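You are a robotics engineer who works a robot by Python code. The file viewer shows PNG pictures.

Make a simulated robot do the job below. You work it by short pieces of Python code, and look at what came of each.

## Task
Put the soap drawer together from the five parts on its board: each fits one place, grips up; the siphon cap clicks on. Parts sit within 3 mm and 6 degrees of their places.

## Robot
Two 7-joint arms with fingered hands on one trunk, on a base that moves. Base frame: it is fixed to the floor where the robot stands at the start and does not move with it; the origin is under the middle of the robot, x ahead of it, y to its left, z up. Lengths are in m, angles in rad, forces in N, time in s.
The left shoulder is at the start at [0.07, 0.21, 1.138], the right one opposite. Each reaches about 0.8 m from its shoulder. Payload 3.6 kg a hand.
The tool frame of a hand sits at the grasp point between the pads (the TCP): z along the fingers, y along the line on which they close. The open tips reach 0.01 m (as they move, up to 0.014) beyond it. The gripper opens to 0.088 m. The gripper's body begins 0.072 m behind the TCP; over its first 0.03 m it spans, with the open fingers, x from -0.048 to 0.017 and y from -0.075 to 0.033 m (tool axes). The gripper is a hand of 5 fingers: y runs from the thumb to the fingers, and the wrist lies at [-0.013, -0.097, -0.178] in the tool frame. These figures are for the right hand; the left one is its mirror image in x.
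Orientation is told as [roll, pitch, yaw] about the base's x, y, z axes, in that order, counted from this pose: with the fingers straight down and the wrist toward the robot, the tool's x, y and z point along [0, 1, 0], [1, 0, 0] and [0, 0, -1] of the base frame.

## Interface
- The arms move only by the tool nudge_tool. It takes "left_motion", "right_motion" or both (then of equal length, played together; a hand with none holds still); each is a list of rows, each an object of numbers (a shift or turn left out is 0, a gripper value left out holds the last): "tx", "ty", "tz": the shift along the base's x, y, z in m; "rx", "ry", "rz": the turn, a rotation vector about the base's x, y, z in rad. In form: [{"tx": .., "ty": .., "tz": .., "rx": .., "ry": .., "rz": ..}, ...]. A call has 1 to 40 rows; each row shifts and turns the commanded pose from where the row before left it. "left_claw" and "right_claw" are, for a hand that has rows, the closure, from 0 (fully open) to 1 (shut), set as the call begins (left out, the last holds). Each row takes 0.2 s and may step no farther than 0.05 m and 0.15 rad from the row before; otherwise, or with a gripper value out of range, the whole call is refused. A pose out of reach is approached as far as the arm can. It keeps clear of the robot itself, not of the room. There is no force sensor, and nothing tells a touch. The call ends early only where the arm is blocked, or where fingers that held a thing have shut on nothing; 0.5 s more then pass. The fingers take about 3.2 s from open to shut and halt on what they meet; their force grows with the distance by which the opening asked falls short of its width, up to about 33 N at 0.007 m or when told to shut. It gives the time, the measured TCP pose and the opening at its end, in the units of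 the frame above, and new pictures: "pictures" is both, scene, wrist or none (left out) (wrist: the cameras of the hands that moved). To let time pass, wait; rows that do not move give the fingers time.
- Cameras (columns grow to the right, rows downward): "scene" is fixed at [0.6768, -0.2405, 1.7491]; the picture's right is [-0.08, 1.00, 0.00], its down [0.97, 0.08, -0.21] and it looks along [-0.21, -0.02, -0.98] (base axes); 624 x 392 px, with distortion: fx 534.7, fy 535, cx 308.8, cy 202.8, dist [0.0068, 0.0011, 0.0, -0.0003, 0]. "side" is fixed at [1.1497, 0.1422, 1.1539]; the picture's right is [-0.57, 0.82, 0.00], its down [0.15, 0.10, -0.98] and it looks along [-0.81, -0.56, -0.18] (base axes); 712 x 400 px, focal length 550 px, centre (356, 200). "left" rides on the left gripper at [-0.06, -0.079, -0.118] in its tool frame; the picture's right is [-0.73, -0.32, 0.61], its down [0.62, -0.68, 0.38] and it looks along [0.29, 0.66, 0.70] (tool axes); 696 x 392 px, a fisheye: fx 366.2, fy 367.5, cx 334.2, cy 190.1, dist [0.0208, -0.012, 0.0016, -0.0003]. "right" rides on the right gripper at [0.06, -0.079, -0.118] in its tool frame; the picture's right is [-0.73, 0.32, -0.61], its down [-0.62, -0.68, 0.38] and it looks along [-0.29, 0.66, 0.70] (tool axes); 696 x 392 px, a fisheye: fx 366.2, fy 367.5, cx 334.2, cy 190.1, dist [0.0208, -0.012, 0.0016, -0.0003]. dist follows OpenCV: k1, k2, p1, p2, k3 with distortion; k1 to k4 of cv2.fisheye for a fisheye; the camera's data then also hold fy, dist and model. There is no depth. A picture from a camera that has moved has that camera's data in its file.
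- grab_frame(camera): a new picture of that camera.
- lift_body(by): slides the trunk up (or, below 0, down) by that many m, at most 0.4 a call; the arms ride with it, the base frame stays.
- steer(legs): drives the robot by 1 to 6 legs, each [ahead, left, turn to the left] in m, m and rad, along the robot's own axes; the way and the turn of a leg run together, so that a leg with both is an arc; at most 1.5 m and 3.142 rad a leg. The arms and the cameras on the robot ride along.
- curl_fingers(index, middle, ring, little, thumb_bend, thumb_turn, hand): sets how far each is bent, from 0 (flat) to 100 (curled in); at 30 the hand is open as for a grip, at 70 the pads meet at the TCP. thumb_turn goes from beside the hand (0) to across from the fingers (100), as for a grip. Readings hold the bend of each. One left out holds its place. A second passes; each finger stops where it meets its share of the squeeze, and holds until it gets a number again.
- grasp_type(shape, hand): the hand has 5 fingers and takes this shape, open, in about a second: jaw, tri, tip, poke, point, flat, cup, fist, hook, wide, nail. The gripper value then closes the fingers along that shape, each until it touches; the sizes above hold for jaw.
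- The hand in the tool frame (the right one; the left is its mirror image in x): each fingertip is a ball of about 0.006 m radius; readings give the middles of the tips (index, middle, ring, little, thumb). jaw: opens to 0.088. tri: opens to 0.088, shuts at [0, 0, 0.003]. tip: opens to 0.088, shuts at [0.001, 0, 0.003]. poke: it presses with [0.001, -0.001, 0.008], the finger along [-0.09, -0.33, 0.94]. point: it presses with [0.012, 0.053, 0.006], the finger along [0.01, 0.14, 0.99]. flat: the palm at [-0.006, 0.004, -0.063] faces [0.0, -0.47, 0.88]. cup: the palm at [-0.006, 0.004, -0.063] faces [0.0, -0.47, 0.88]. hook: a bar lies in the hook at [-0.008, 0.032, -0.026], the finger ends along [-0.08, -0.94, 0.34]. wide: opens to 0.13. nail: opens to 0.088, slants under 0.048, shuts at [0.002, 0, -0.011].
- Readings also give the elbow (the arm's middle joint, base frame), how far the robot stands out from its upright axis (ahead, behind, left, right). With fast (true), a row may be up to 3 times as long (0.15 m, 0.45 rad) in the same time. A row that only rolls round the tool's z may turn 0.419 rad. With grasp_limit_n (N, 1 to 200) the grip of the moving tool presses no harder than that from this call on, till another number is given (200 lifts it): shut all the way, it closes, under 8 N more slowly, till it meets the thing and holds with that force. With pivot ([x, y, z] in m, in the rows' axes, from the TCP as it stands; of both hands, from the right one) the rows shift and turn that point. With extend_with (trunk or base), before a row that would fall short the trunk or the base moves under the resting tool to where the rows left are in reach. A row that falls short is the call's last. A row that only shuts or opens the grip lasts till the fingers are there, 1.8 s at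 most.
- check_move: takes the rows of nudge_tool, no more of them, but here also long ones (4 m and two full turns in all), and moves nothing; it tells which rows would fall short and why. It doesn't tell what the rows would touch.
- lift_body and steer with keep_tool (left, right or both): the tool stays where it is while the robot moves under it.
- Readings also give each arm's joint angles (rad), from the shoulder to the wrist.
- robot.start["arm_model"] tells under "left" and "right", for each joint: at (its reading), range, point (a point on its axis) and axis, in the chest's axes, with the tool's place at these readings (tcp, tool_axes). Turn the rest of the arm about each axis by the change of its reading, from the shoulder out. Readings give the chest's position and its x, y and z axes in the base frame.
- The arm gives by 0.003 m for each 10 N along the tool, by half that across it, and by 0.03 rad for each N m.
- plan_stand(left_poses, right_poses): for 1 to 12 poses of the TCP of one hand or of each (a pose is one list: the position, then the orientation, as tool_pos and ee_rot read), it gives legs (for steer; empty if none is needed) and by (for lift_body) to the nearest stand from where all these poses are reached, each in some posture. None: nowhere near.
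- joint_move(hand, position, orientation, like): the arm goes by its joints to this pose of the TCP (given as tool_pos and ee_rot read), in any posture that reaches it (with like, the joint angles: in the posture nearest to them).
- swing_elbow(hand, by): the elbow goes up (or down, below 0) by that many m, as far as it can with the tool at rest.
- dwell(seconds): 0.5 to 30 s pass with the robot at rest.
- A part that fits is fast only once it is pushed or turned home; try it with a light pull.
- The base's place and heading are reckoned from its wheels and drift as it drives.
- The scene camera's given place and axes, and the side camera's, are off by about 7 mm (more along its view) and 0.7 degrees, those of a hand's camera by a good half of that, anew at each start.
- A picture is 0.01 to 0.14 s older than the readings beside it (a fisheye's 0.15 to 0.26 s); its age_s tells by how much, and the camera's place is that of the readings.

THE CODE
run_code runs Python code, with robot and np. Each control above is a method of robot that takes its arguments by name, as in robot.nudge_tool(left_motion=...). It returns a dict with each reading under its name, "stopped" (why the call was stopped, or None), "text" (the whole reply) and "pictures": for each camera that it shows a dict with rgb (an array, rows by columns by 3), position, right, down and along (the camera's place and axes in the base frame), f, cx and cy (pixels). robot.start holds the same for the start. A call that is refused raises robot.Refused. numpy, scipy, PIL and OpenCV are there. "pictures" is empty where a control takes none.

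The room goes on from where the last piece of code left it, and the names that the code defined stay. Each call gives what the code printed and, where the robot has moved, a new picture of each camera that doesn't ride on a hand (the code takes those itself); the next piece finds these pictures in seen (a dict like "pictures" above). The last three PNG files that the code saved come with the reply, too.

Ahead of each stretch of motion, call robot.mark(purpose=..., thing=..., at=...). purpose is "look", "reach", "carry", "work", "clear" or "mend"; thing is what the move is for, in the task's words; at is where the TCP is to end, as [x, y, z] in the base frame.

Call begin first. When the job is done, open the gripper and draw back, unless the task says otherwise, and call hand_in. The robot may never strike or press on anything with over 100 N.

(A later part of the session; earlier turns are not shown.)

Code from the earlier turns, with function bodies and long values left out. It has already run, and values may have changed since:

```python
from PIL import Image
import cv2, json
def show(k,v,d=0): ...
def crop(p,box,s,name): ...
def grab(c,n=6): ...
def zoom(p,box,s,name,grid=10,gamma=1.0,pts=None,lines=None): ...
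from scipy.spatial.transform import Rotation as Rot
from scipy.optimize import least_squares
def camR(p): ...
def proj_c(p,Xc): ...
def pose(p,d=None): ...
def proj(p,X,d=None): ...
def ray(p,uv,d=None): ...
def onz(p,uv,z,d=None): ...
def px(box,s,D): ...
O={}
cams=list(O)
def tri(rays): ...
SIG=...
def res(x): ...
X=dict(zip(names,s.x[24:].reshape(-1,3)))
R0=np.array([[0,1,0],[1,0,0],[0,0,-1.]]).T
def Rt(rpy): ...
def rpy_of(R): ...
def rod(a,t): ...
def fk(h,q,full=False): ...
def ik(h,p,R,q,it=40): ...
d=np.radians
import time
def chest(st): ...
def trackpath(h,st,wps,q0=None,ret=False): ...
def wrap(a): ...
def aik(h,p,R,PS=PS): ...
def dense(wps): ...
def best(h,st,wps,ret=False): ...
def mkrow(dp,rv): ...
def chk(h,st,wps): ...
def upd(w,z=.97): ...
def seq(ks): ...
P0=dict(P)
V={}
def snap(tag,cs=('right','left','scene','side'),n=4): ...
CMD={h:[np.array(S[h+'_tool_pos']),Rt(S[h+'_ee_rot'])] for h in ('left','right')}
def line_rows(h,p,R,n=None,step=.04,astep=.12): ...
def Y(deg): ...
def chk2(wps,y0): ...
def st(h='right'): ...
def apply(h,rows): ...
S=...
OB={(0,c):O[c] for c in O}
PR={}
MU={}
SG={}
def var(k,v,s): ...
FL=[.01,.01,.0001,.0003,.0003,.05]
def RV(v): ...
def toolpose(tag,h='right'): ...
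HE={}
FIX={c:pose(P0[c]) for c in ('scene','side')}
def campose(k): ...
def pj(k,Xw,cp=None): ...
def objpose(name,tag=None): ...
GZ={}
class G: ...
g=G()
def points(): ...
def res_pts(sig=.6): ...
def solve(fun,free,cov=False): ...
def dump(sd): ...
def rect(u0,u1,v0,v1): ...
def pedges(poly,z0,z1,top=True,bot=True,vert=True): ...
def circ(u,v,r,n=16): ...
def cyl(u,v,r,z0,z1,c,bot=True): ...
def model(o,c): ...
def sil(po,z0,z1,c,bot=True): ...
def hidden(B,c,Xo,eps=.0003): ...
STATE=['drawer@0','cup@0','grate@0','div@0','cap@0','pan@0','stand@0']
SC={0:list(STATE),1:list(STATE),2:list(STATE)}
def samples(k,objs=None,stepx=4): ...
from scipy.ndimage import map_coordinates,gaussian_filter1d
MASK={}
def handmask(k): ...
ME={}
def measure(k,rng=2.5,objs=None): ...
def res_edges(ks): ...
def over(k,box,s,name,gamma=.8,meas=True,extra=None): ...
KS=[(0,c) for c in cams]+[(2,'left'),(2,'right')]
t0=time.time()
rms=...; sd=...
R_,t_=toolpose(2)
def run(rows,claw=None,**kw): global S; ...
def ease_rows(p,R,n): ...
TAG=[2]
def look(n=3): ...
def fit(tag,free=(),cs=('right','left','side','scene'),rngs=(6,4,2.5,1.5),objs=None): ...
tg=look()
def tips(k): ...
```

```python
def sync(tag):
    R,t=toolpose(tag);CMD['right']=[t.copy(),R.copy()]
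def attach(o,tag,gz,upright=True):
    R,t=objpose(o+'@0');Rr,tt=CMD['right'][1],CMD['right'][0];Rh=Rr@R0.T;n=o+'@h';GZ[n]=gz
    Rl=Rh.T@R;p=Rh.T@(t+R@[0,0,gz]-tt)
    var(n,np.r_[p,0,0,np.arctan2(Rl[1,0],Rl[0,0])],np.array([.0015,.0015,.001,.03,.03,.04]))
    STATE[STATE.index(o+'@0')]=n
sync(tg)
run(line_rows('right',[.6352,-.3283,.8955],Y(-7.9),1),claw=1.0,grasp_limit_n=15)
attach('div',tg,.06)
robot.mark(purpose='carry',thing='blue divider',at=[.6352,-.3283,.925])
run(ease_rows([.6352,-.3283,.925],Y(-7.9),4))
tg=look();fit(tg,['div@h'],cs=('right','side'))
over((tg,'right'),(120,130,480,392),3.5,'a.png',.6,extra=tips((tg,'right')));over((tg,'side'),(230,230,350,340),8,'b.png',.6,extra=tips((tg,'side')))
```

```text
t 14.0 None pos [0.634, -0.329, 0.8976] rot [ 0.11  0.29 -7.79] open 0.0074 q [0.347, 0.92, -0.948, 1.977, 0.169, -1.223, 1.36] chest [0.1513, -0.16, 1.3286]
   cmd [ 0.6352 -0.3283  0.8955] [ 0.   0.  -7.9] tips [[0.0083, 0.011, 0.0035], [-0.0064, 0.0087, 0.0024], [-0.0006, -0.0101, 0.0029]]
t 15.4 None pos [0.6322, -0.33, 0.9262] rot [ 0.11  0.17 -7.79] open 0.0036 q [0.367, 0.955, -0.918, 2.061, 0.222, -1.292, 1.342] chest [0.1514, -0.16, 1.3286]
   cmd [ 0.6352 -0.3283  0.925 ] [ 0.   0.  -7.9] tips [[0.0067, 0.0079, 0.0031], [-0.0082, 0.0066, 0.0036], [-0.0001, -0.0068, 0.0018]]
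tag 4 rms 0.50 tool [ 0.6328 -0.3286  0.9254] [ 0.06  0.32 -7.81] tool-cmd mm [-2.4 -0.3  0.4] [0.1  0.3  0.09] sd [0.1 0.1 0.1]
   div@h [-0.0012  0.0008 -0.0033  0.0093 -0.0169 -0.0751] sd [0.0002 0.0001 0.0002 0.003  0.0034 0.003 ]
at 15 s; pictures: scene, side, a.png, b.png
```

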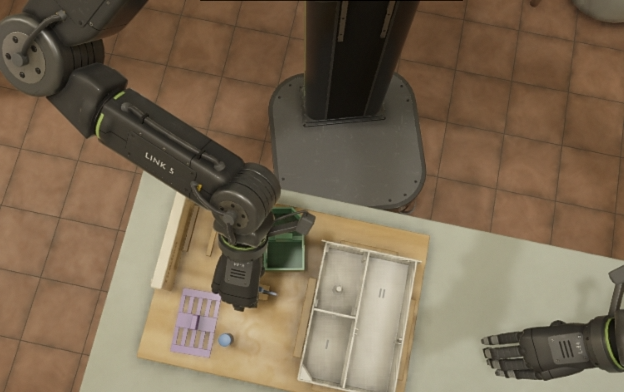

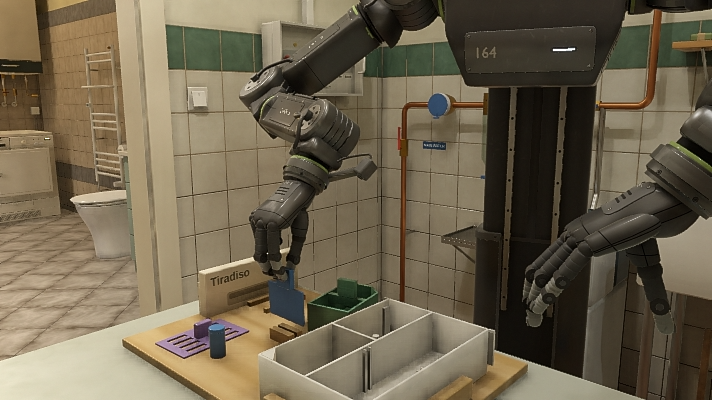

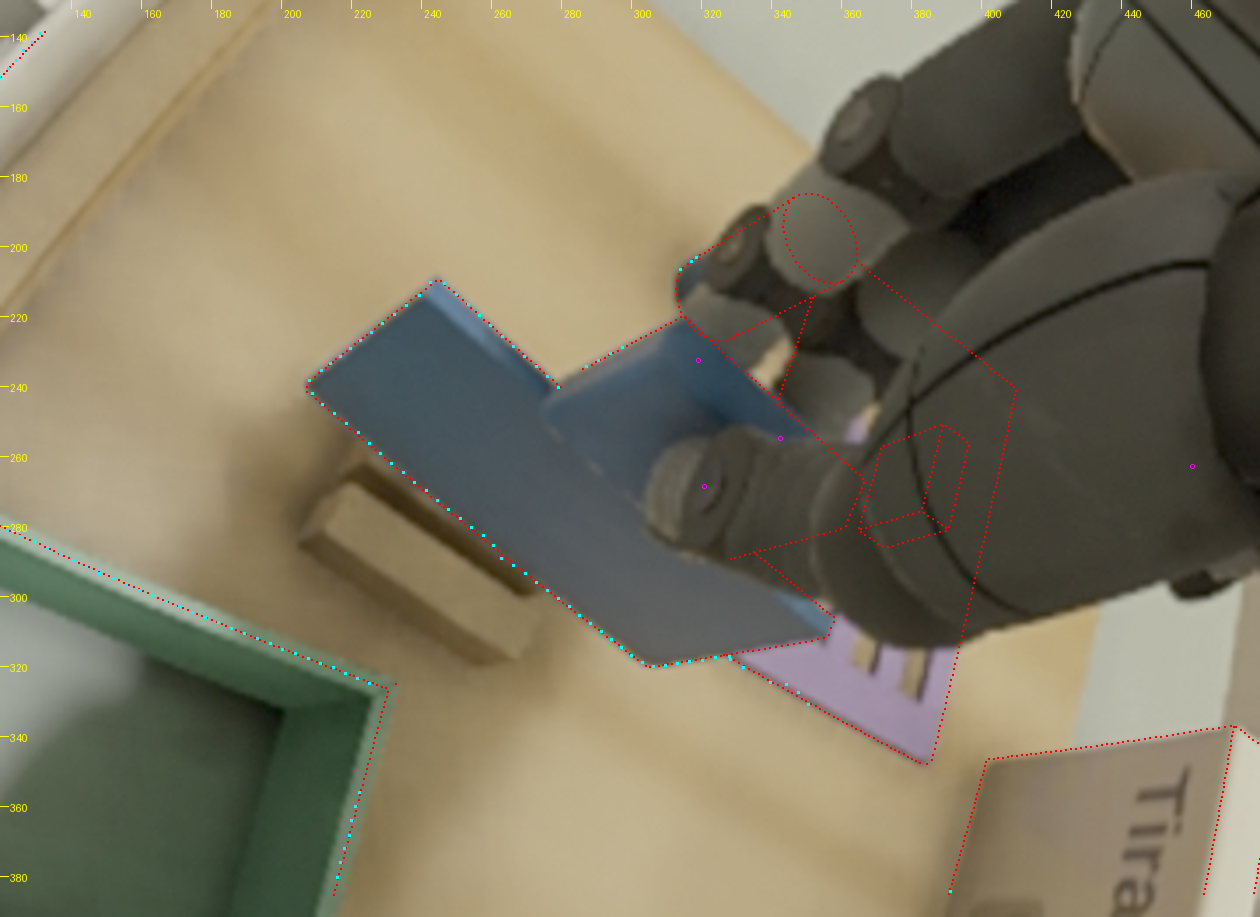

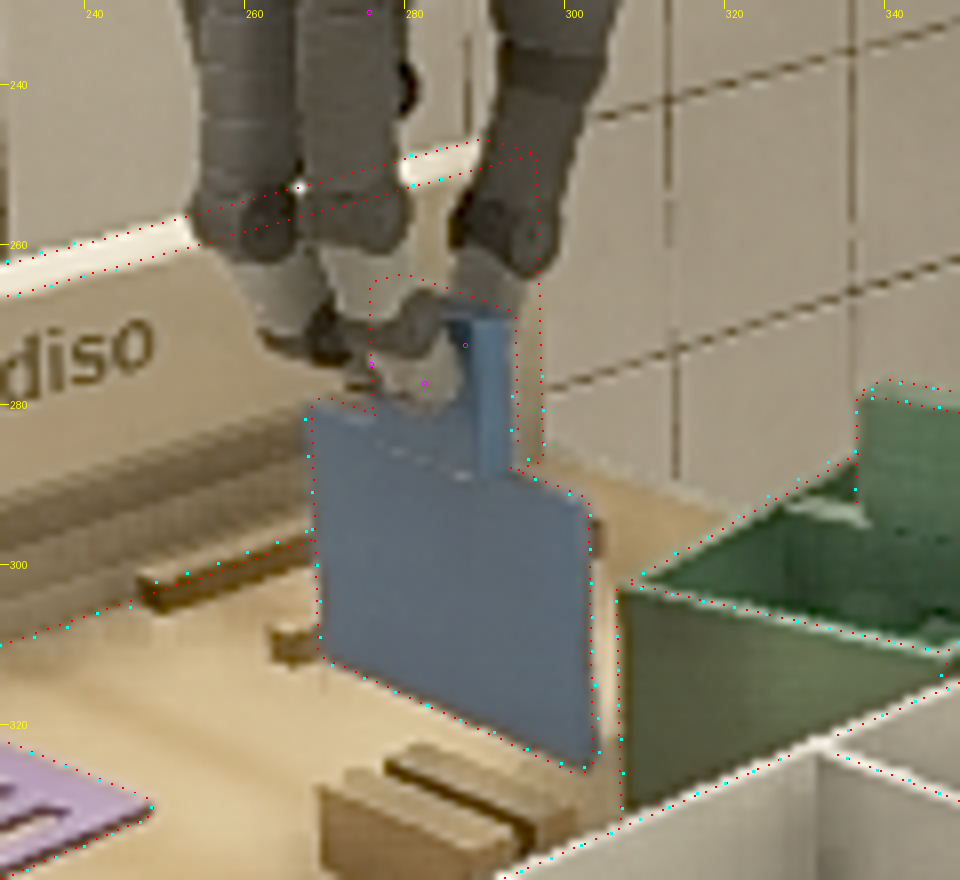

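```python
def dpose(u,v,z,yaw=0):
    R,t=objpose('drawer@0');return R@RV([0,0,yaw]),R@[u,v,z]+t
def tool_for(n,Ro,to):
    v=PR[n];Rl=RV([0,0,v[5]])@RV([v[3],v[4],0]);Rh=Ro@Rl.T
    return to-Rh@(v[:3]+Rl@[0,0,-GZ[n]]),Rh@R0
def indrawer(n,tag,pr=True):
    R,t=objpose('drawer@0');Ro,to=objpose(n,tag);p=R.T@(to-t);e=np.degrees(Rot.from_matrix(R.T@Ro).as_euler('xyz'))
    if pr: print(n,'in drawer mm',(p*1e3).round(2),'deg',e.round(2))
    return p,e
def path_rows(wps,R,turn=None,r=.03,step=.035,astep=.13,span=(0,1)):
    # rounded polyline with eased speed; turn = total yaw (rad) to pass through
    p0,Rs=CMD['right'];W=[p0]+[np.array(w,float) for w in wps];C=[W[0]]
    for a,b,c in zip(W[:-2],W[1:-1],W[2:]):
        la,lc=np.linalg.norm(a-b),np.linalg.norm(c-b);A_=b+(a-b)*min(r/la,.5);C_=b+(c-b)*min(r/lc,.5)
        C+=[(1-s)**2*A_+2*s*(1-s)*b+s*s*C_ for s in np.linspace(0,1,12)]
    C=np.array(C+[W[-1]]);sl=np.r_[0,np.cumsum(np.linalg.norm(np.diff(C,axis=0),axis=1)+1e-9)]
    if turn is None: turn=0.
    rv=Rot.from_matrix(RV([0,0,-turn])@R@Rs.T).as_rotvec();tot=np.linalg.norm(rv+[0,0,turn])
    s=np.linspace(0,1,400);Pp=np.array([np.interp(s*sl[-1],sl,C[:,i]) for i in range(3)]).T
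    f=np.clip((s-span[0])/(span[1]-span[0]),0,1);f=f*f*(3-2*f)
    dP=np.diff(Pp,axis=0);ds=np.linalg.norm(dP,axis=1);T=dP/ds[:,None];bend=np.r_[0,np.linalg.norm(np.diff(T,axis=0),axis=1)]
    cost=np.hypot(ds/step,np.diff(f)*tot/astep)+bend*1.0
    cu=np.r_[0,np.cumsum(cost)];sp=np.clip(np.sqrt(np.minimum(cu[:-1]+cost/2,cu[-1]-cu[1:]+cost/2)/1.2),.15,1);cu=np.r_[0,np.cumsum(cost/sp)]
    n=int(np.ceil(cu[-1]));si=np.interp(np.linspace(0,cu[-1],n+1),cu,s);rows=[];pp,Rp=p0,Rs
    for x in si[1:]:
        p=np.array([np.interp(x,s,Pp[:,i]) for i in range(3)]);ff=np.interp(x,s,f);Rn=RV([0,0,turn*ff])@RV(rv*ff)@Rs
        rows.append(mkrow(p-pp,Rot.from_matrix(Rn@Rp.T).as_rotvec()));pp,Rp=p,Rn
    return rows
# keep the descending-side offset in the commanded frame
vmid=(g.vm+g.t/2+g.W/2-g.t)/2
p,R=tool_for('div@h',*dpose(g.ru,vmid,g.H+.005));print(p,np.degrees(rpy_of(R)))
rows=path_rows([[.6352,-.3283,.975],[p[0],p[1],.975],p],R);print(len(rows),robot.check_move(right_motion=rows)['text'])
robot.mark(purpose='carry',thing='blue divider',at=p.tolist())
run(rows)
tg=look();fit(tg,['div@h']);indrawer('div@h',tg);print(g.ru,vmid)
over((tg,'right'),(120,130,480,392),4,'a.png',.7);over((tg,'side'),(330,260,490,400),7,'b.png',.7);over((tg,'left'),(270,0,430,140),7,'c.png',.7)
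```

```text
[ 0.6925 -0.1301  0.9553] [-0.4589  0.998  -3.5537]
13 every row is in reach
right fingertips at the last pose, as now bent (base frame): [[0.699, -0.124, 0.953], [0.697, -0.139, 0.953], [0.684, -0.151, 1.009], [0.683, -0.16, 1.015], [0.684, -0.13, 0.955]]
t 18.6 None pos [0.6909, -0.1293, 0.9573] rot [-0.11  1.09 -3.61] open 0.0027 q [1.314, 0.415, -1.852, 1.66, 0.627, -1.286, 1.777] chest [0.1522, -0.1588, 1.3283]
   cmd [ 0.6925 -0.1301  0.9553] [-0.46  1.   -3.55] tips [[0.0086, 0.0079, 0.0026], [-0.0064, 0.007, 0.0033], [0.0001, -0.0082, 0.0035]]
tag 5 rms 0.54 tool [ 0.6914 -0.1298  0.9564] [-0.17  1.12 -3.66] tool-cmd mm [-1.2  0.3  1.1] [ 0.29  0.1  -0.11] sd [0.2 0.1 0.2]
   div@h [-0.0017  0.0013 -0.0034  0.0082 -0.0277 -0.025 ] sd [0.0002 0.0001 0.0002 0.0028 0.0027 0.0024]
div@h in drawer mm [128.2   35.91  60.54] deg [ 0.27 -0.46  2.76]
0.12947668421849412 0.034955636583145065
at 19 s; pictures: scene, side, a.png, b.png, c.png
```

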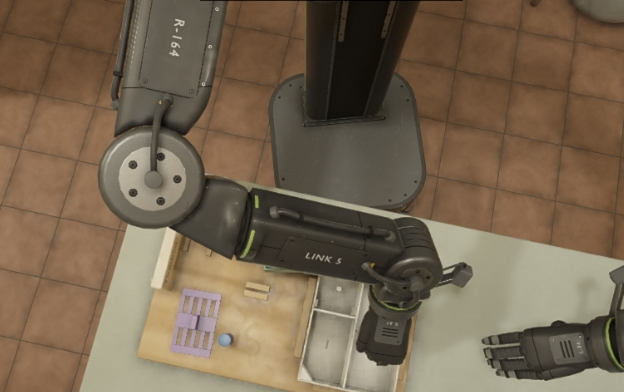

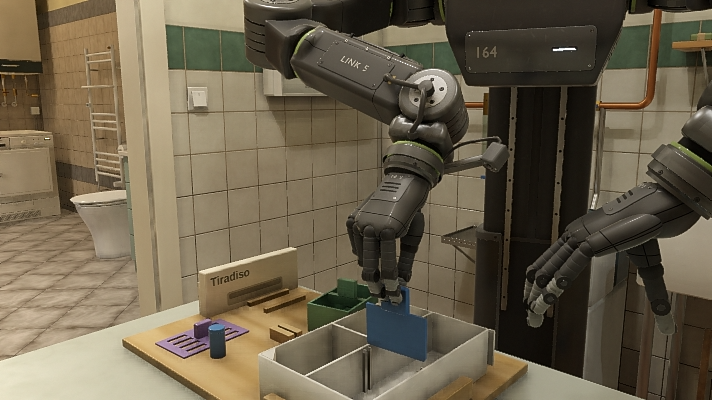

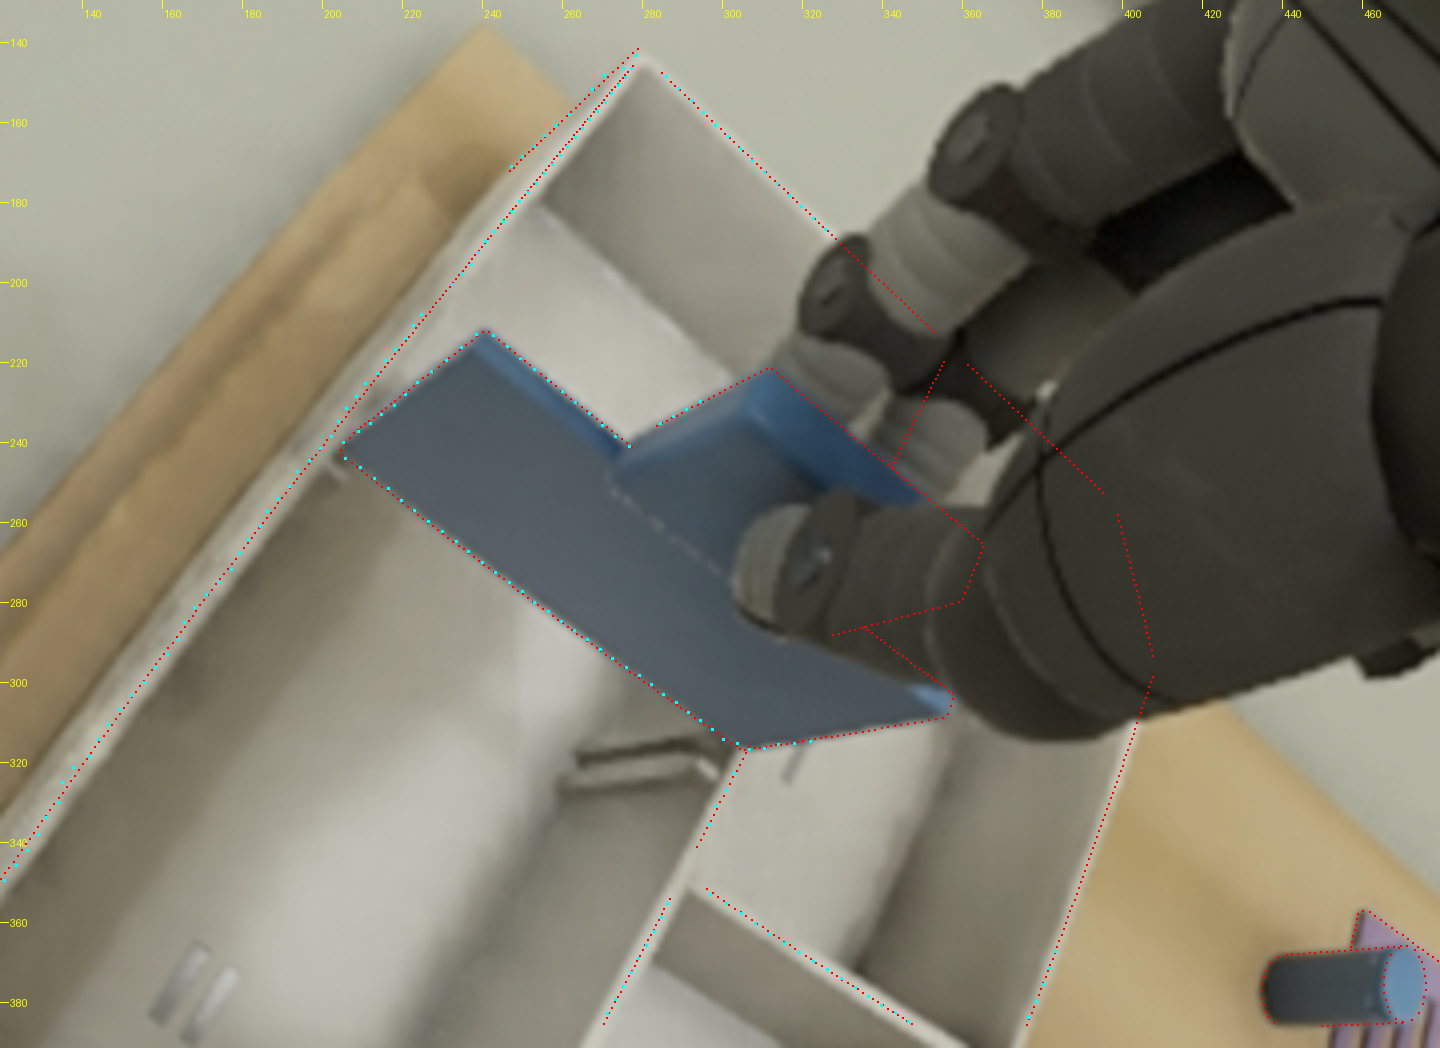

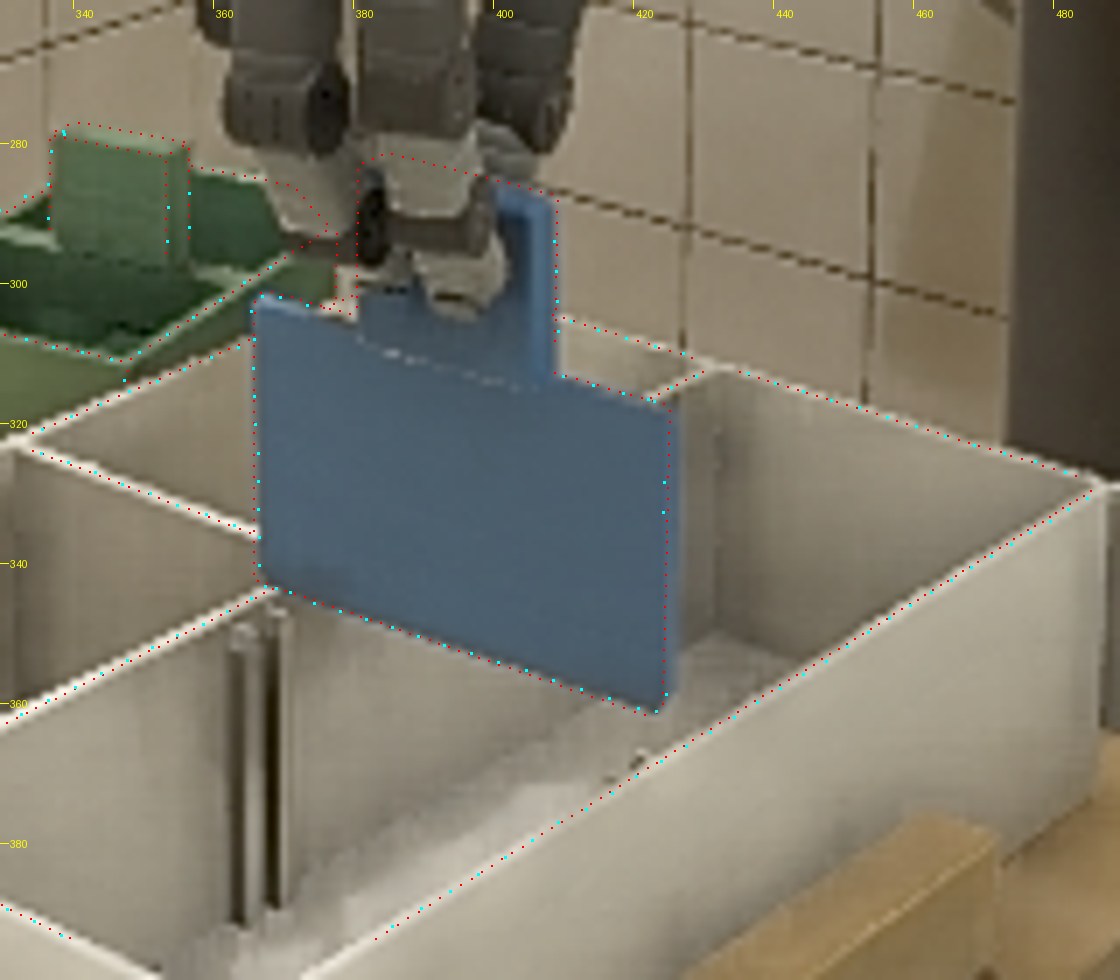

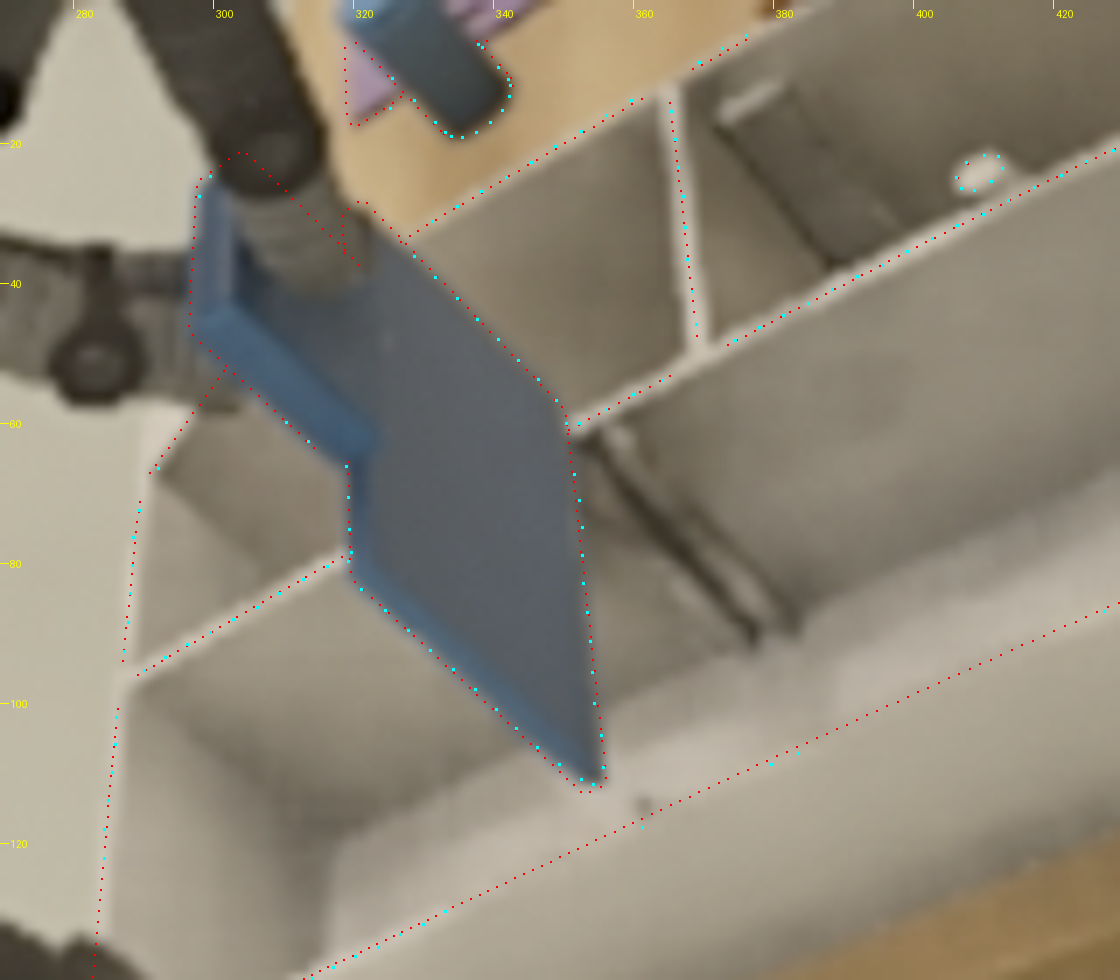

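```python
KS+=[(3,'right')]+[(5,c) for c in cams]
def glob(n=1):
    for i in range(n):
        for k in KS: measure(k,1.5)
        used={x for k in KS for x in ME[k]};tags={k[0] for k in KS}
        fr=[k for k in PR if (isinstance(k,tuple) and (k[1:] in KS or (k[1] in tags and k[2]=='right'))) or (isinstance(k,str) and ('@' not in k or k in used))]
        rms,sd=solve(lambda:np.r_[res_pts(1.),res_edges(KS)],fr)
    print(rms);dump({k:v for k,v in sd.items() if not isinstance(k,tuple)})
glob();indrawer('div@h',5)
def boxlines(k,B,frame='drawer@0'):
    R,t=objpose(frame,k[0]);return [pj(k,np.linspace(e[:3],e[3:6],6)@R.T+t) for b in B for e in pedges(*b)]
def ribs(): return [(rect(g.ru+s*g.rg/2-.001,g.ru+s*g.rg/2+.001,v,v+g.rd),g.H+g.zf,g.H+g.rz) for s in(-1,1) for v in (g.vm+g.t/2,g.W/2-g.t-g.rd)]
def multi(items,name):
    ims=[]
    for f in items: f('tmp_.png');ims.append(Image.open('tmp_.png').copy())
    import os;os.remove('tmp_.png')
    o=Image.new('RGB',(sum(i.width for i in ims),max(i.height for i in ims)));x=0
    for i in ims:o.paste(i,(x,0));x+=i.width
    o.save(name)
def Z(k,box,s,B=None,frame='drawer@0',gm=.8): return lambda n:zoom(V[k],box,s,n,10,gm,lines=boxlines(k,B,frame) if B else None)
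multi([Z((5,'right'),(185,220,225,265),14,ribs()),Z((5,'right'),(250,300,320,345),14,ribs())],'a.png')
multi([Z((0,'side'),(350,335,380,400),12,ribs()),Z((2,'right'),(0,15,30,85),12,ribs()),Z((2,'left'),(340,50,395,120),12,ribs())],'b.png')
```

```text
0.5443290250361567
W=149.0(0.4) L=219.0(0.5) vm=-3.5(0.1) uc=109.5(0.3) ch=20.7(0.2) fl=82.0(0.2) zf=-50.0(0.8) pu=69.5(0.2) pv=-38.3(0.1) pz=-18.7(0.1) ru=129.4(0.5) rg=7.4(0.8) rd=4.0(0.6) rz=-1.1(0.6) Iu=159.4(0.8) IIu=59.3(0.9) IIv=35.1(0.8) lu=100.0(0.8) lz=-8.6(1.2) t=2.3(0.1) pr=3.9(0.0) cl=103.1(0.3) cw=65.4(0.2) chh=43.7(0.2) cc=19.5(0.2) ctz=66.9(0.3) ctl=27.1(0.2) ctt=9.3(0.2) gl=103.5(0.3) gw=65.4(0.2) gtz=22.9(0.2) gtl=22.4(0.3) gtt=8.2(0.2) dw=71.6(0.2) dh=45.5(0.2) dtz=71.0(0.3) dtl=30.6(0.3) dtt=7.0(0.3) dt=2.9(0.2) kr=9.5(0.0) kh=37.3(0.2) pw=178.8(0.5) pt=17.2(0.2) ph=67.8(0.2) gh=2.7(0.2) zb=832.1(1.0) H=54.6(0.2) ct=2.4(0.1)
drawer@0 [ 0.5588 -0.1467 -0.     -0.     -0.0002 -0.1371] [0.0008 0.0008 0.0001 0.0003 0.0003 0.0021]
cup@0 [ 0.5475 -0.2892  0.     -0.0001 -0.      3.2171] [0.0008 0.0008 0.0001 0.0003 0.0003 0.0025]
grate@0 [ 0.6921 -0.4247 -0.0001 -0.     -0.     -0.0845] [0.0009 0.0009 0.0001 0.0003 0.0003 0.0031]
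div@0 [ 0.6346 -0.3288  0.0001 -0.0045  0.0265 -0.1408] [0.0008 0.0008 0.0001 0.0019 0.0026 0.0029]
cap@0 [ 0.7155 -0.3699 -0.0001  0.     -0.     -0.    ] [0.0009 0.0008 0.0001 0.0003 0.0003 0.001 ]
pan@0 [ 0.5552 -0.4687  0.0001 -0.     -0.0001 -1.7098] [0.001  0.001  0.0001 0.0003 0.0003 0.0024]
bdNL [ 0.5187 -0.0413] [0.0011 0.0011]
bdFR [ 0.7537 -0.5152] [0.0015 0.0016]
cam_scene [-0.0051  0.003   0.0045  0.0069  0.0105 -0.0027] [0.0019 0.0021 0.0018 0.0022 0.0021 0.002 ]
cam_side [-0.0006  0.0011  0.0008 -0.0077  0.004   0.0022] [0.0017 0.0013 0.0019 0.0011 0.002  0.0011]
cam_left [ 0.0018  0.0012 -0.006  -0.0114 -0.0043 -0.0029] [0.0009 0.0009 0.0012 0.0016 0.0015 0.0017]
cam_right [ 0.0004  0.0005  0.0023 -0.013  -0.0026  0.0023] [0.0004 0.0004 0.001  0.0016 0.0014 0.0017]
drift [-0.0003  0.0015 -0.0001  0.0001  0.0003 -0.0059] [0.0013 0.0016 0.0005 0.0008 0.0008 0.0016]
div@h [-0.0011  0.0009 -0.0036  0.0135 -0.0237 -0.0261] [0.0007 0.0005 0.0007 0.0031 0.0035 0.0032]
div@h in drawer mm [128.02  35.94  60.72] deg [ 0.54 -0.24  2.71]
at 19 s; pictures: a.png, b.png
```

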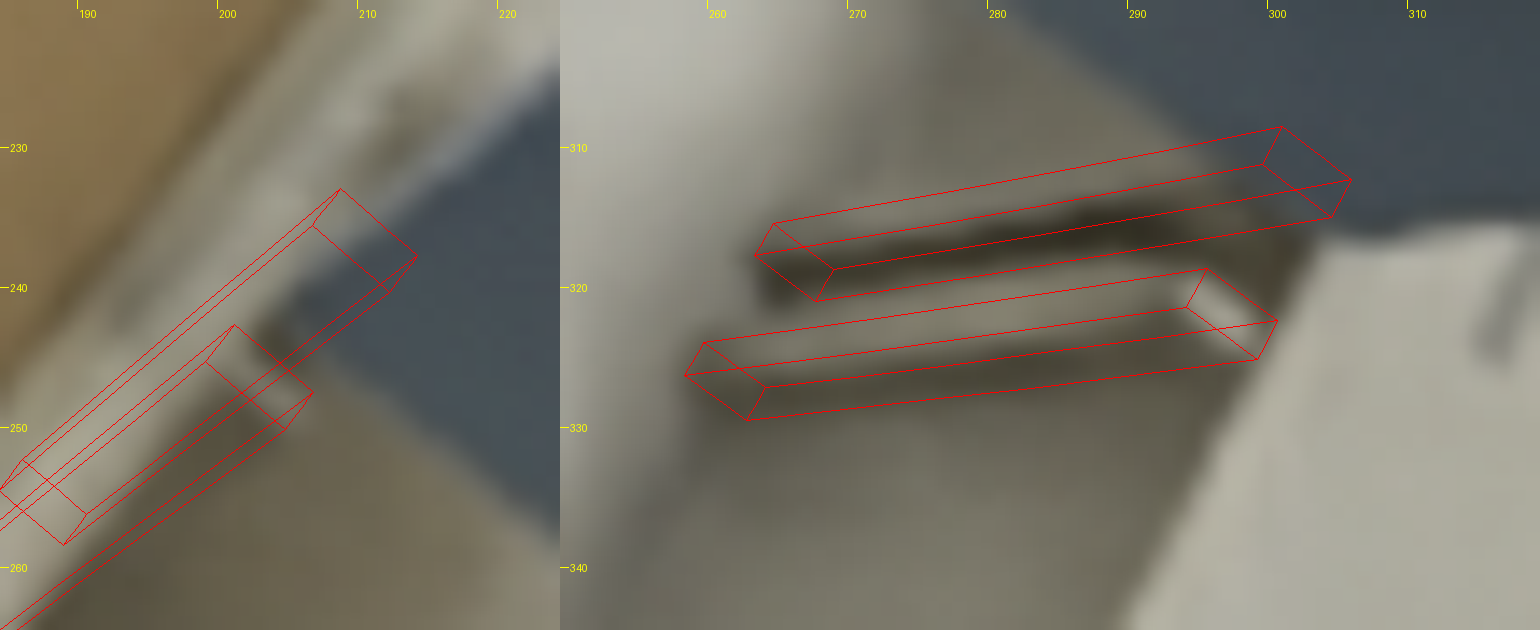

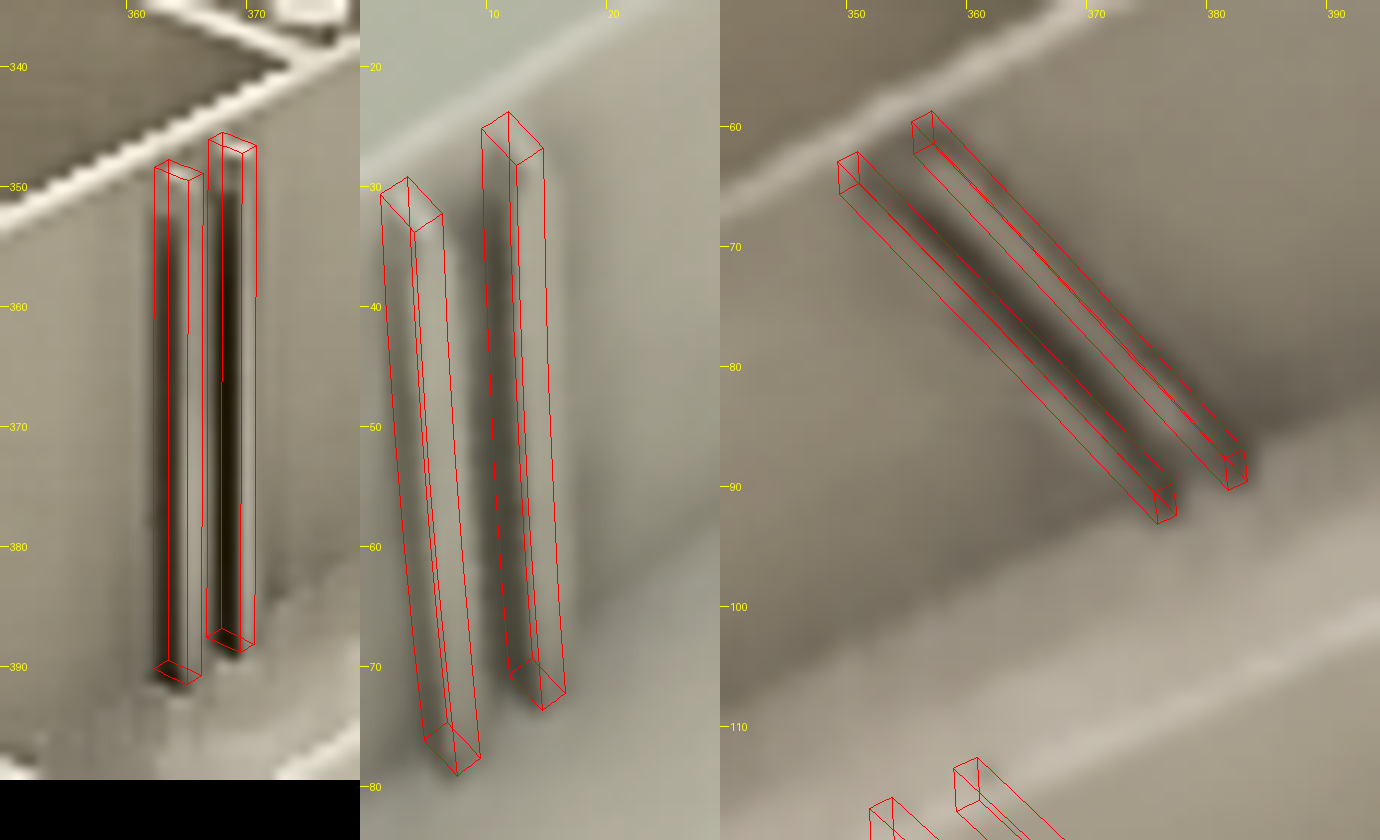

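```python
PR['zf'][0]=-.0506
def goto_obj(n,tag,u,v,z,yaw=0,k=3,**kw):
    sync(tag);p,R=tool_for(n,*dpose(u,v,z,yaw));print('move mm',((p-CMD['right'][0])*1e3).round(1),np.degrees(Rot.from_matrix(R@CMD['right'][1].T).as_rotvec()).round(2))
    robot.mark(purpose='carry',thing=THING,at=p.tolist());run(ease_rows(p,R,k),**kw)
THING='blue divider';vmid=(g.vm+g.t/2+g.W/2-g.t)/2
goto_obj('div@h',5,.1295,vmid,g.H+.001)
tg=look();fit(tg,['div@h']);indrawer('div@h',tg);print(vmid)
multi([lambda n:over((tg,'right'),(180,200,380,350),5,n,.7),lambda n:over((tg,'side'),(350,290,440,390),6,n,.7)],'a.png')
```

```text
move mm [ 1.6 -0.7 -5.1] [-0.51  0.3  -2.71]
t 19.8 None pos [0.6923, -0.1309, 0.9513] rot [-0.63  1.2  -6.19] open 0.0027 q [1.342, 0.391, -1.901, 1.632, 0.656, -1.285, 1.833] chest [0.1521, -0.159, 1.3278]
   cmd [ 0.693  -0.1307  0.9513] [-0.74  1.36 -6.37] tips [[0.0086, 0.0079, 0.0026], [-0.0064, 0.007, 0.0033], [0.0001, -0.0082, 0.0035]]
tag 6 rms 0.53 tool [ 0.693  -0.1318  0.9505] [-0.56  1.23 -6.15] tool-cmd mm [-0.  -1.  -0.8] [ 0.16 -0.15  0.21] sd [0.2 0.1 0.2]
   div@h [-0.0011  0.0009 -0.0036  0.0126 -0.0236 -0.0263] sd [0.0002 0.0001 0.0002 0.0027 0.0027 0.0024]
div@h in drawer mm [129.77  34.08  54.85] deg [ 0.13 -0.13  0.2 ]
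0.03494667649235049
at 20 s; pictures: scene, side, a.png
```

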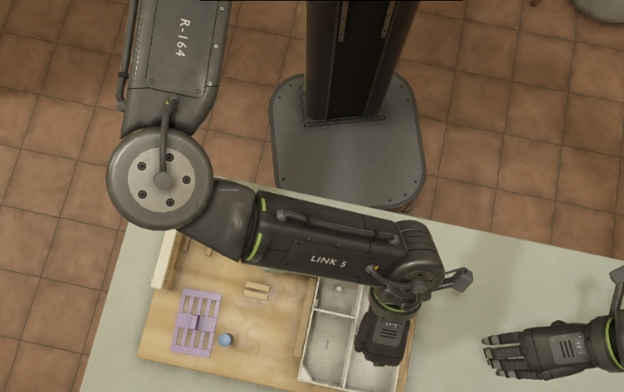

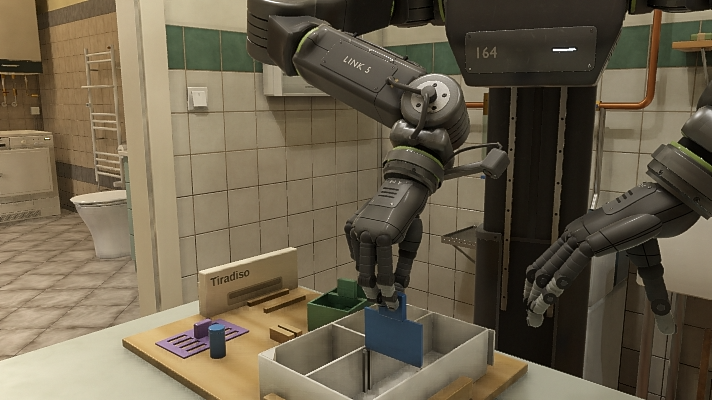

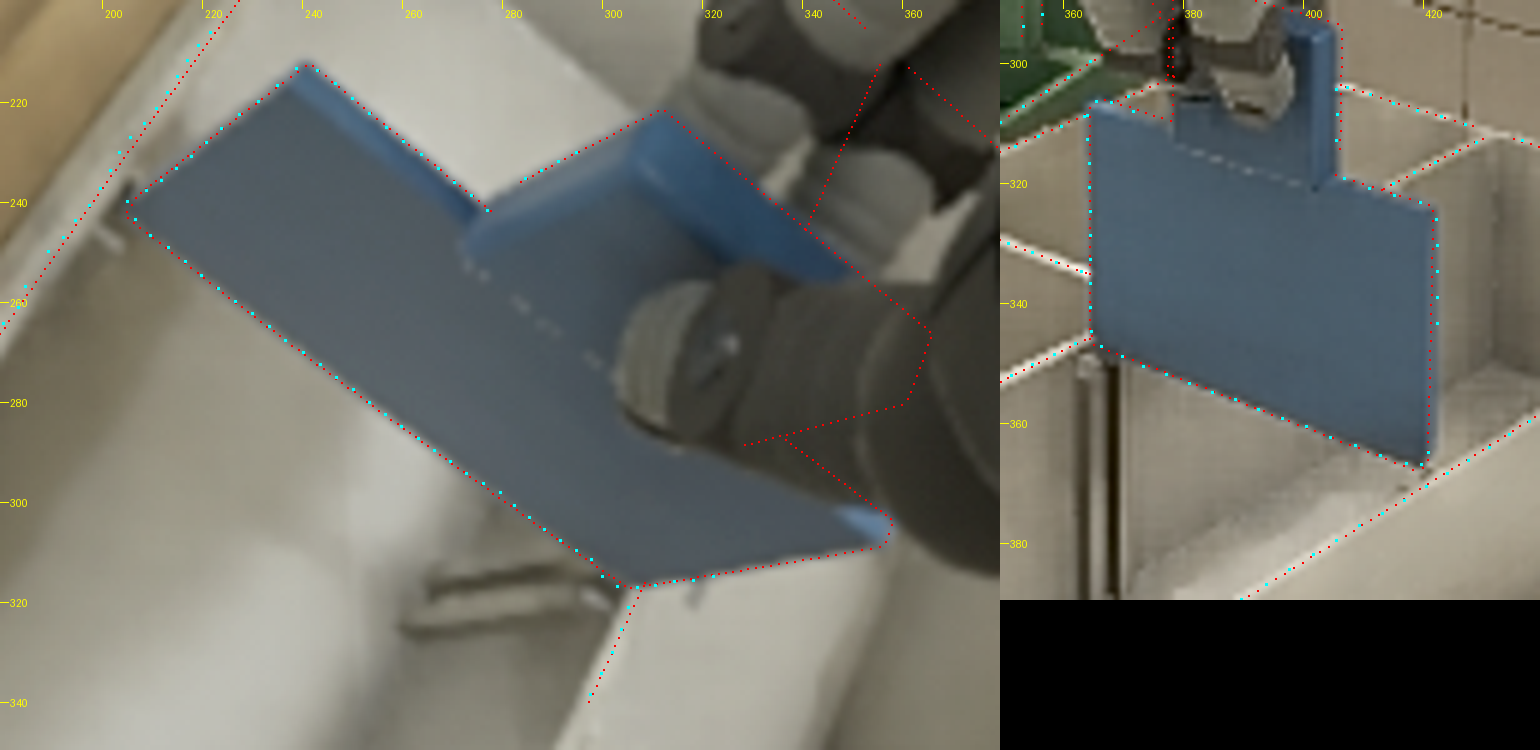

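```python
goto_obj('div@h',tg,.1296,vmid-.0002,g.H-.009,k=4)
tg=look();h0=PR['div@h'].copy();fit(tg,['div@h']);p_,e_=indrawer('div@h',tg)
if p_[2]<g.H-.007 and np.abs(e_).max()<1.5:
    goto_obj('div@h',tg,(.1295+p_[0])/2,(vmid+p_[1])/2,g.H+g.zf+.0003,k=8)
    tg=look();fit(tg,['div@h']);p_,e_=indrawer('div@h',tg)
multi([lambda n:over((tg,'right'),(150,170,380,370),4,n,.7),lambda n:over((tg,'side'),(340,290,440,400),6,n,.7)],'a.png')
```

```text
move mm [ 0.1  0.8 -9.2] [-0.11  0.14 -0.2 ]
t 21.3 None pos [0.6934, -0.1298, 0.9418] rot [-0.57  1.32 -6.7 ] open 0.0029 q [1.333, 0.372, -1.922, 1.606, 0.654, -1.269, 1.854] chest [0.1522, -0.1589, 1.3278]
   cmd [ 0.6931 -0.131   0.9413] [-0.69  1.36 -6.36] tips [[0.0072, 0.0084, 0.0032], [-0.0064, 0.007, 0.0033], [0.0001, -0.0082, 0.0035]]
tag 7 rms 0.51 tool [ 0.6926 -0.1302  0.9406] [-0.61  1.39 -6.76] tool-cmd mm [-0.4  0.8 -0.7] [ 0.08  0.02 -0.4 ] sd [0.1 0.1 0.2]
   div@h [-0.0011  0.0009 -0.0036  0.007  -0.032  -0.0249] sd [0.0002 0.0001 0.0002 0.0027 0.0028 0.0026]
div@h in drawer mm [129.6   35.19  44.93] deg [-0.24 -0.44 -0.32]
move mm [  0.4  -0.4 -40.6] [0.3  0.41 0.32]
t 23.3 None pos [0.6939, -0.1297, 0.903] rot [-0.86  1.89 -6.25] open 0.0034 q [1.255, 0.337, -1.934, 1.497, 0.604, -1.199, 1.845] chest [0.152, -0.1587, 1.3278]
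   cmd [ 0.693  -0.1306  0.9   ] [-0.36  1.83 -6.43] tips [[0.0072, 0.0084, 0.0032], [-0.0066, 0.0073, 0.0035], [0.0001, -0.0082, 0.0035]]
tag 8 rms 0.53 tool [ 0.6938 -0.1303  0.9019] [-0.96  1.9  -6.18] tool-cmd mm [0.8 0.3 1.8] [-0.59  0.13  0.27] sd [0.1 0.1 0.2]
   div@h [-0.0009  0.0008 -0.0043 -0.0152 -0.0395 -0.062 ] sd [0.0002 0.0001 0.0002 0.0043 0.0034 0.0038]
div@h in drawer mm [130.82  33.38   5.54] deg [-1.94 -0.41 -1.82]
at 23 s; pictures: scene, side, a.png
```

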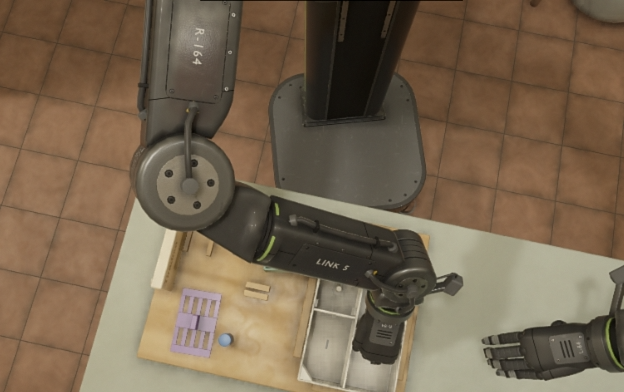

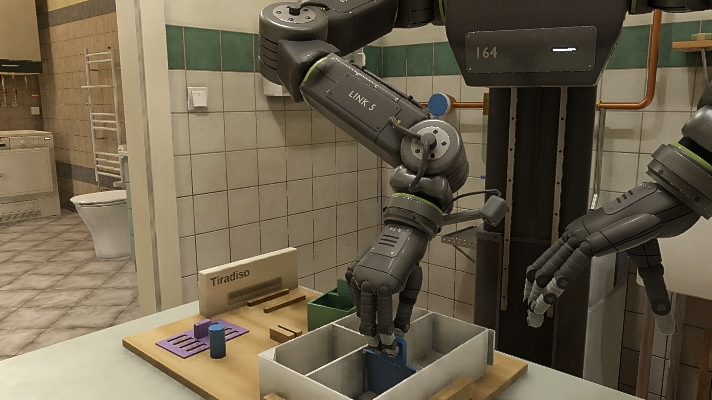

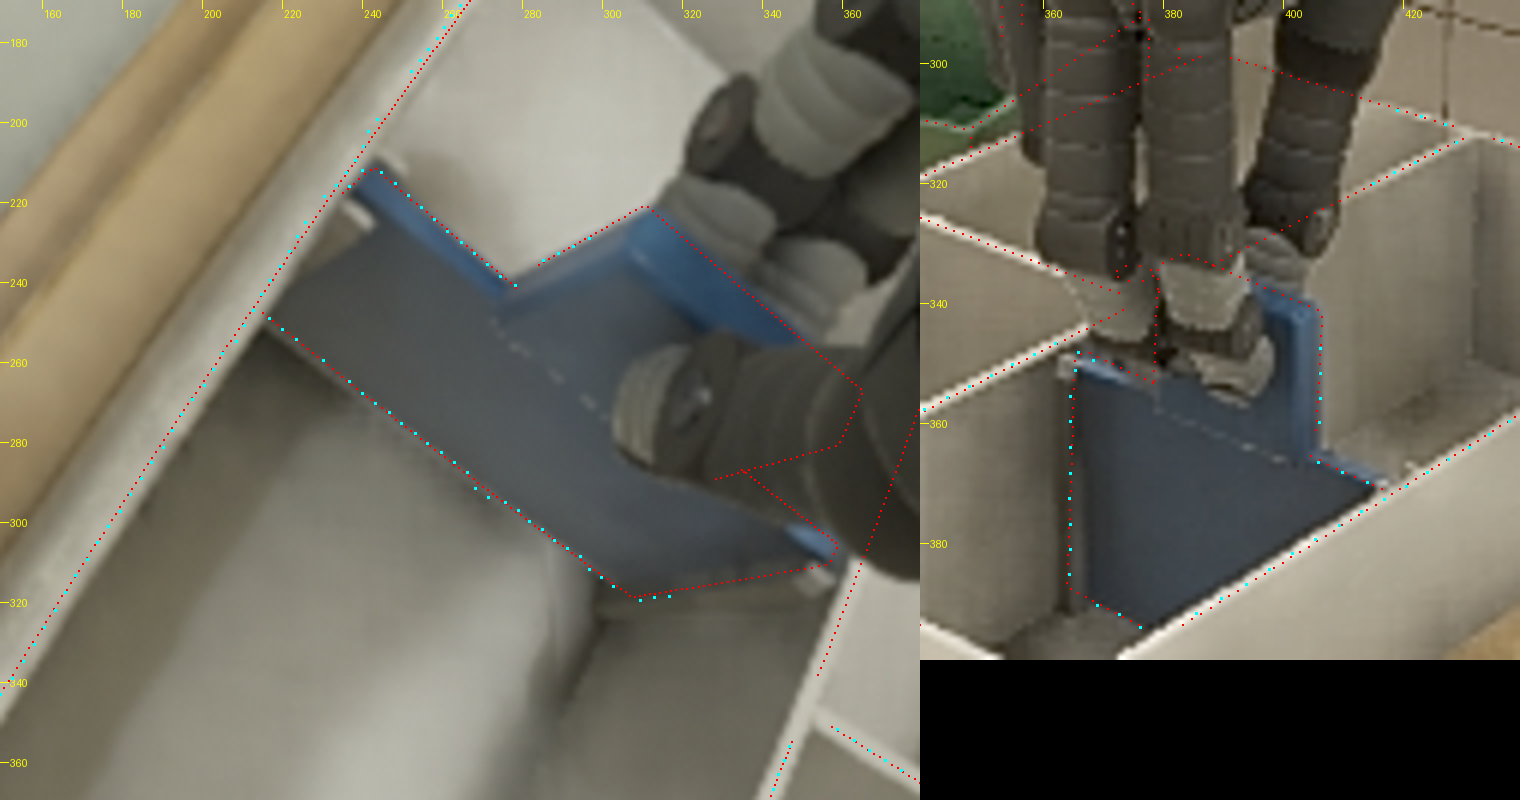

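```python
def rayk(k,uv):
    p=V[k];R,t=campose(k);uv=np.array(uv,float)
    s=least_squares(lambda x:(proj_c(p,[x[0],x[1],1.])[0]-uv),[(uv[0]-p['cx'])/p['f'],(uv[1]-p['cy'])/p['f']]).x
    v=R@np.r_[s,1];return t,v/np.linalg.norm(v)
def onplane(k,uv,Rf,ax,val):
    R,t=Rf;c,v=rayk(k,uv);c=R.T@(c-t);v=R.T@v;return c+v*(val-c[ax])/v[ax]
for tag,nm,uv in [(3,'DIP',(337.2,182.4)),(3,'PIP',(370,148)),(2,'DIP',(341,173)),(2,'PIP',(373,147)),(5,'DIP',(327,202)),(5,'PIP',(362,164)),(3,'thIP',(312.5,294))]:
    print(tag,nm,V[tag,'right']['S']['right_opening'],onplane((tag,'right'),uv,toolpose(tag),0,.0145 if nm!='thIP' else .008))
DR=lambda:objpose('drawer@0')
def grid(k):
    R,t=toolpose(k[0]);L=[]
    for y in np.arange(-.03,.061,.01): L.append(pj(k,np.linspace([.0075,y,.01],[.0075,y,-.05],8)@R.T+t))
    for z in np.arange(-.05,.011,.01): L.append(pj(k,np.linspace([.0075,-.03,z],[.0075,.06,z],8)@R.T+t))
    return L
zoom(V[8,'left'],(230,0,370,110),8,'a.png',20,.6,lines=grid((8,'left')))
col=[(circ(g.pu,g.pv,.009),.004,.007),(circ(g.pu,g.pv,.004,8),.007,g.H+g.pz)]
multi([Z((2,'right'),(20,195,70,250),12,col),Z((2,'right'),(20,195,70,250),12,None,gm=1.5),Z((0,'left'),(540,135,570,175),14,col)],'b.png')
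```

```text
3 DIP 0.024 [ 0.0145  0.0243 -0.0106]
3 PIP 0.024 [ 0.0145  0.0358 -0.0268]
2 DIP 0.0388 [ 0.0145  0.0306 -0.01  ]
2 PIP 0.0388 [ 0.0145  0.0348 -0.0289]
5 DIP 0.0027 [ 0.0145  0.0133 -0.0096]
5 PIP 0.0027 [ 0.0145  0.0263 -0.0256]
3 thIP 0.024 [ 0.008  -0.0273 -0.0162]
at 23 s; pictures: a.png, b.png
```

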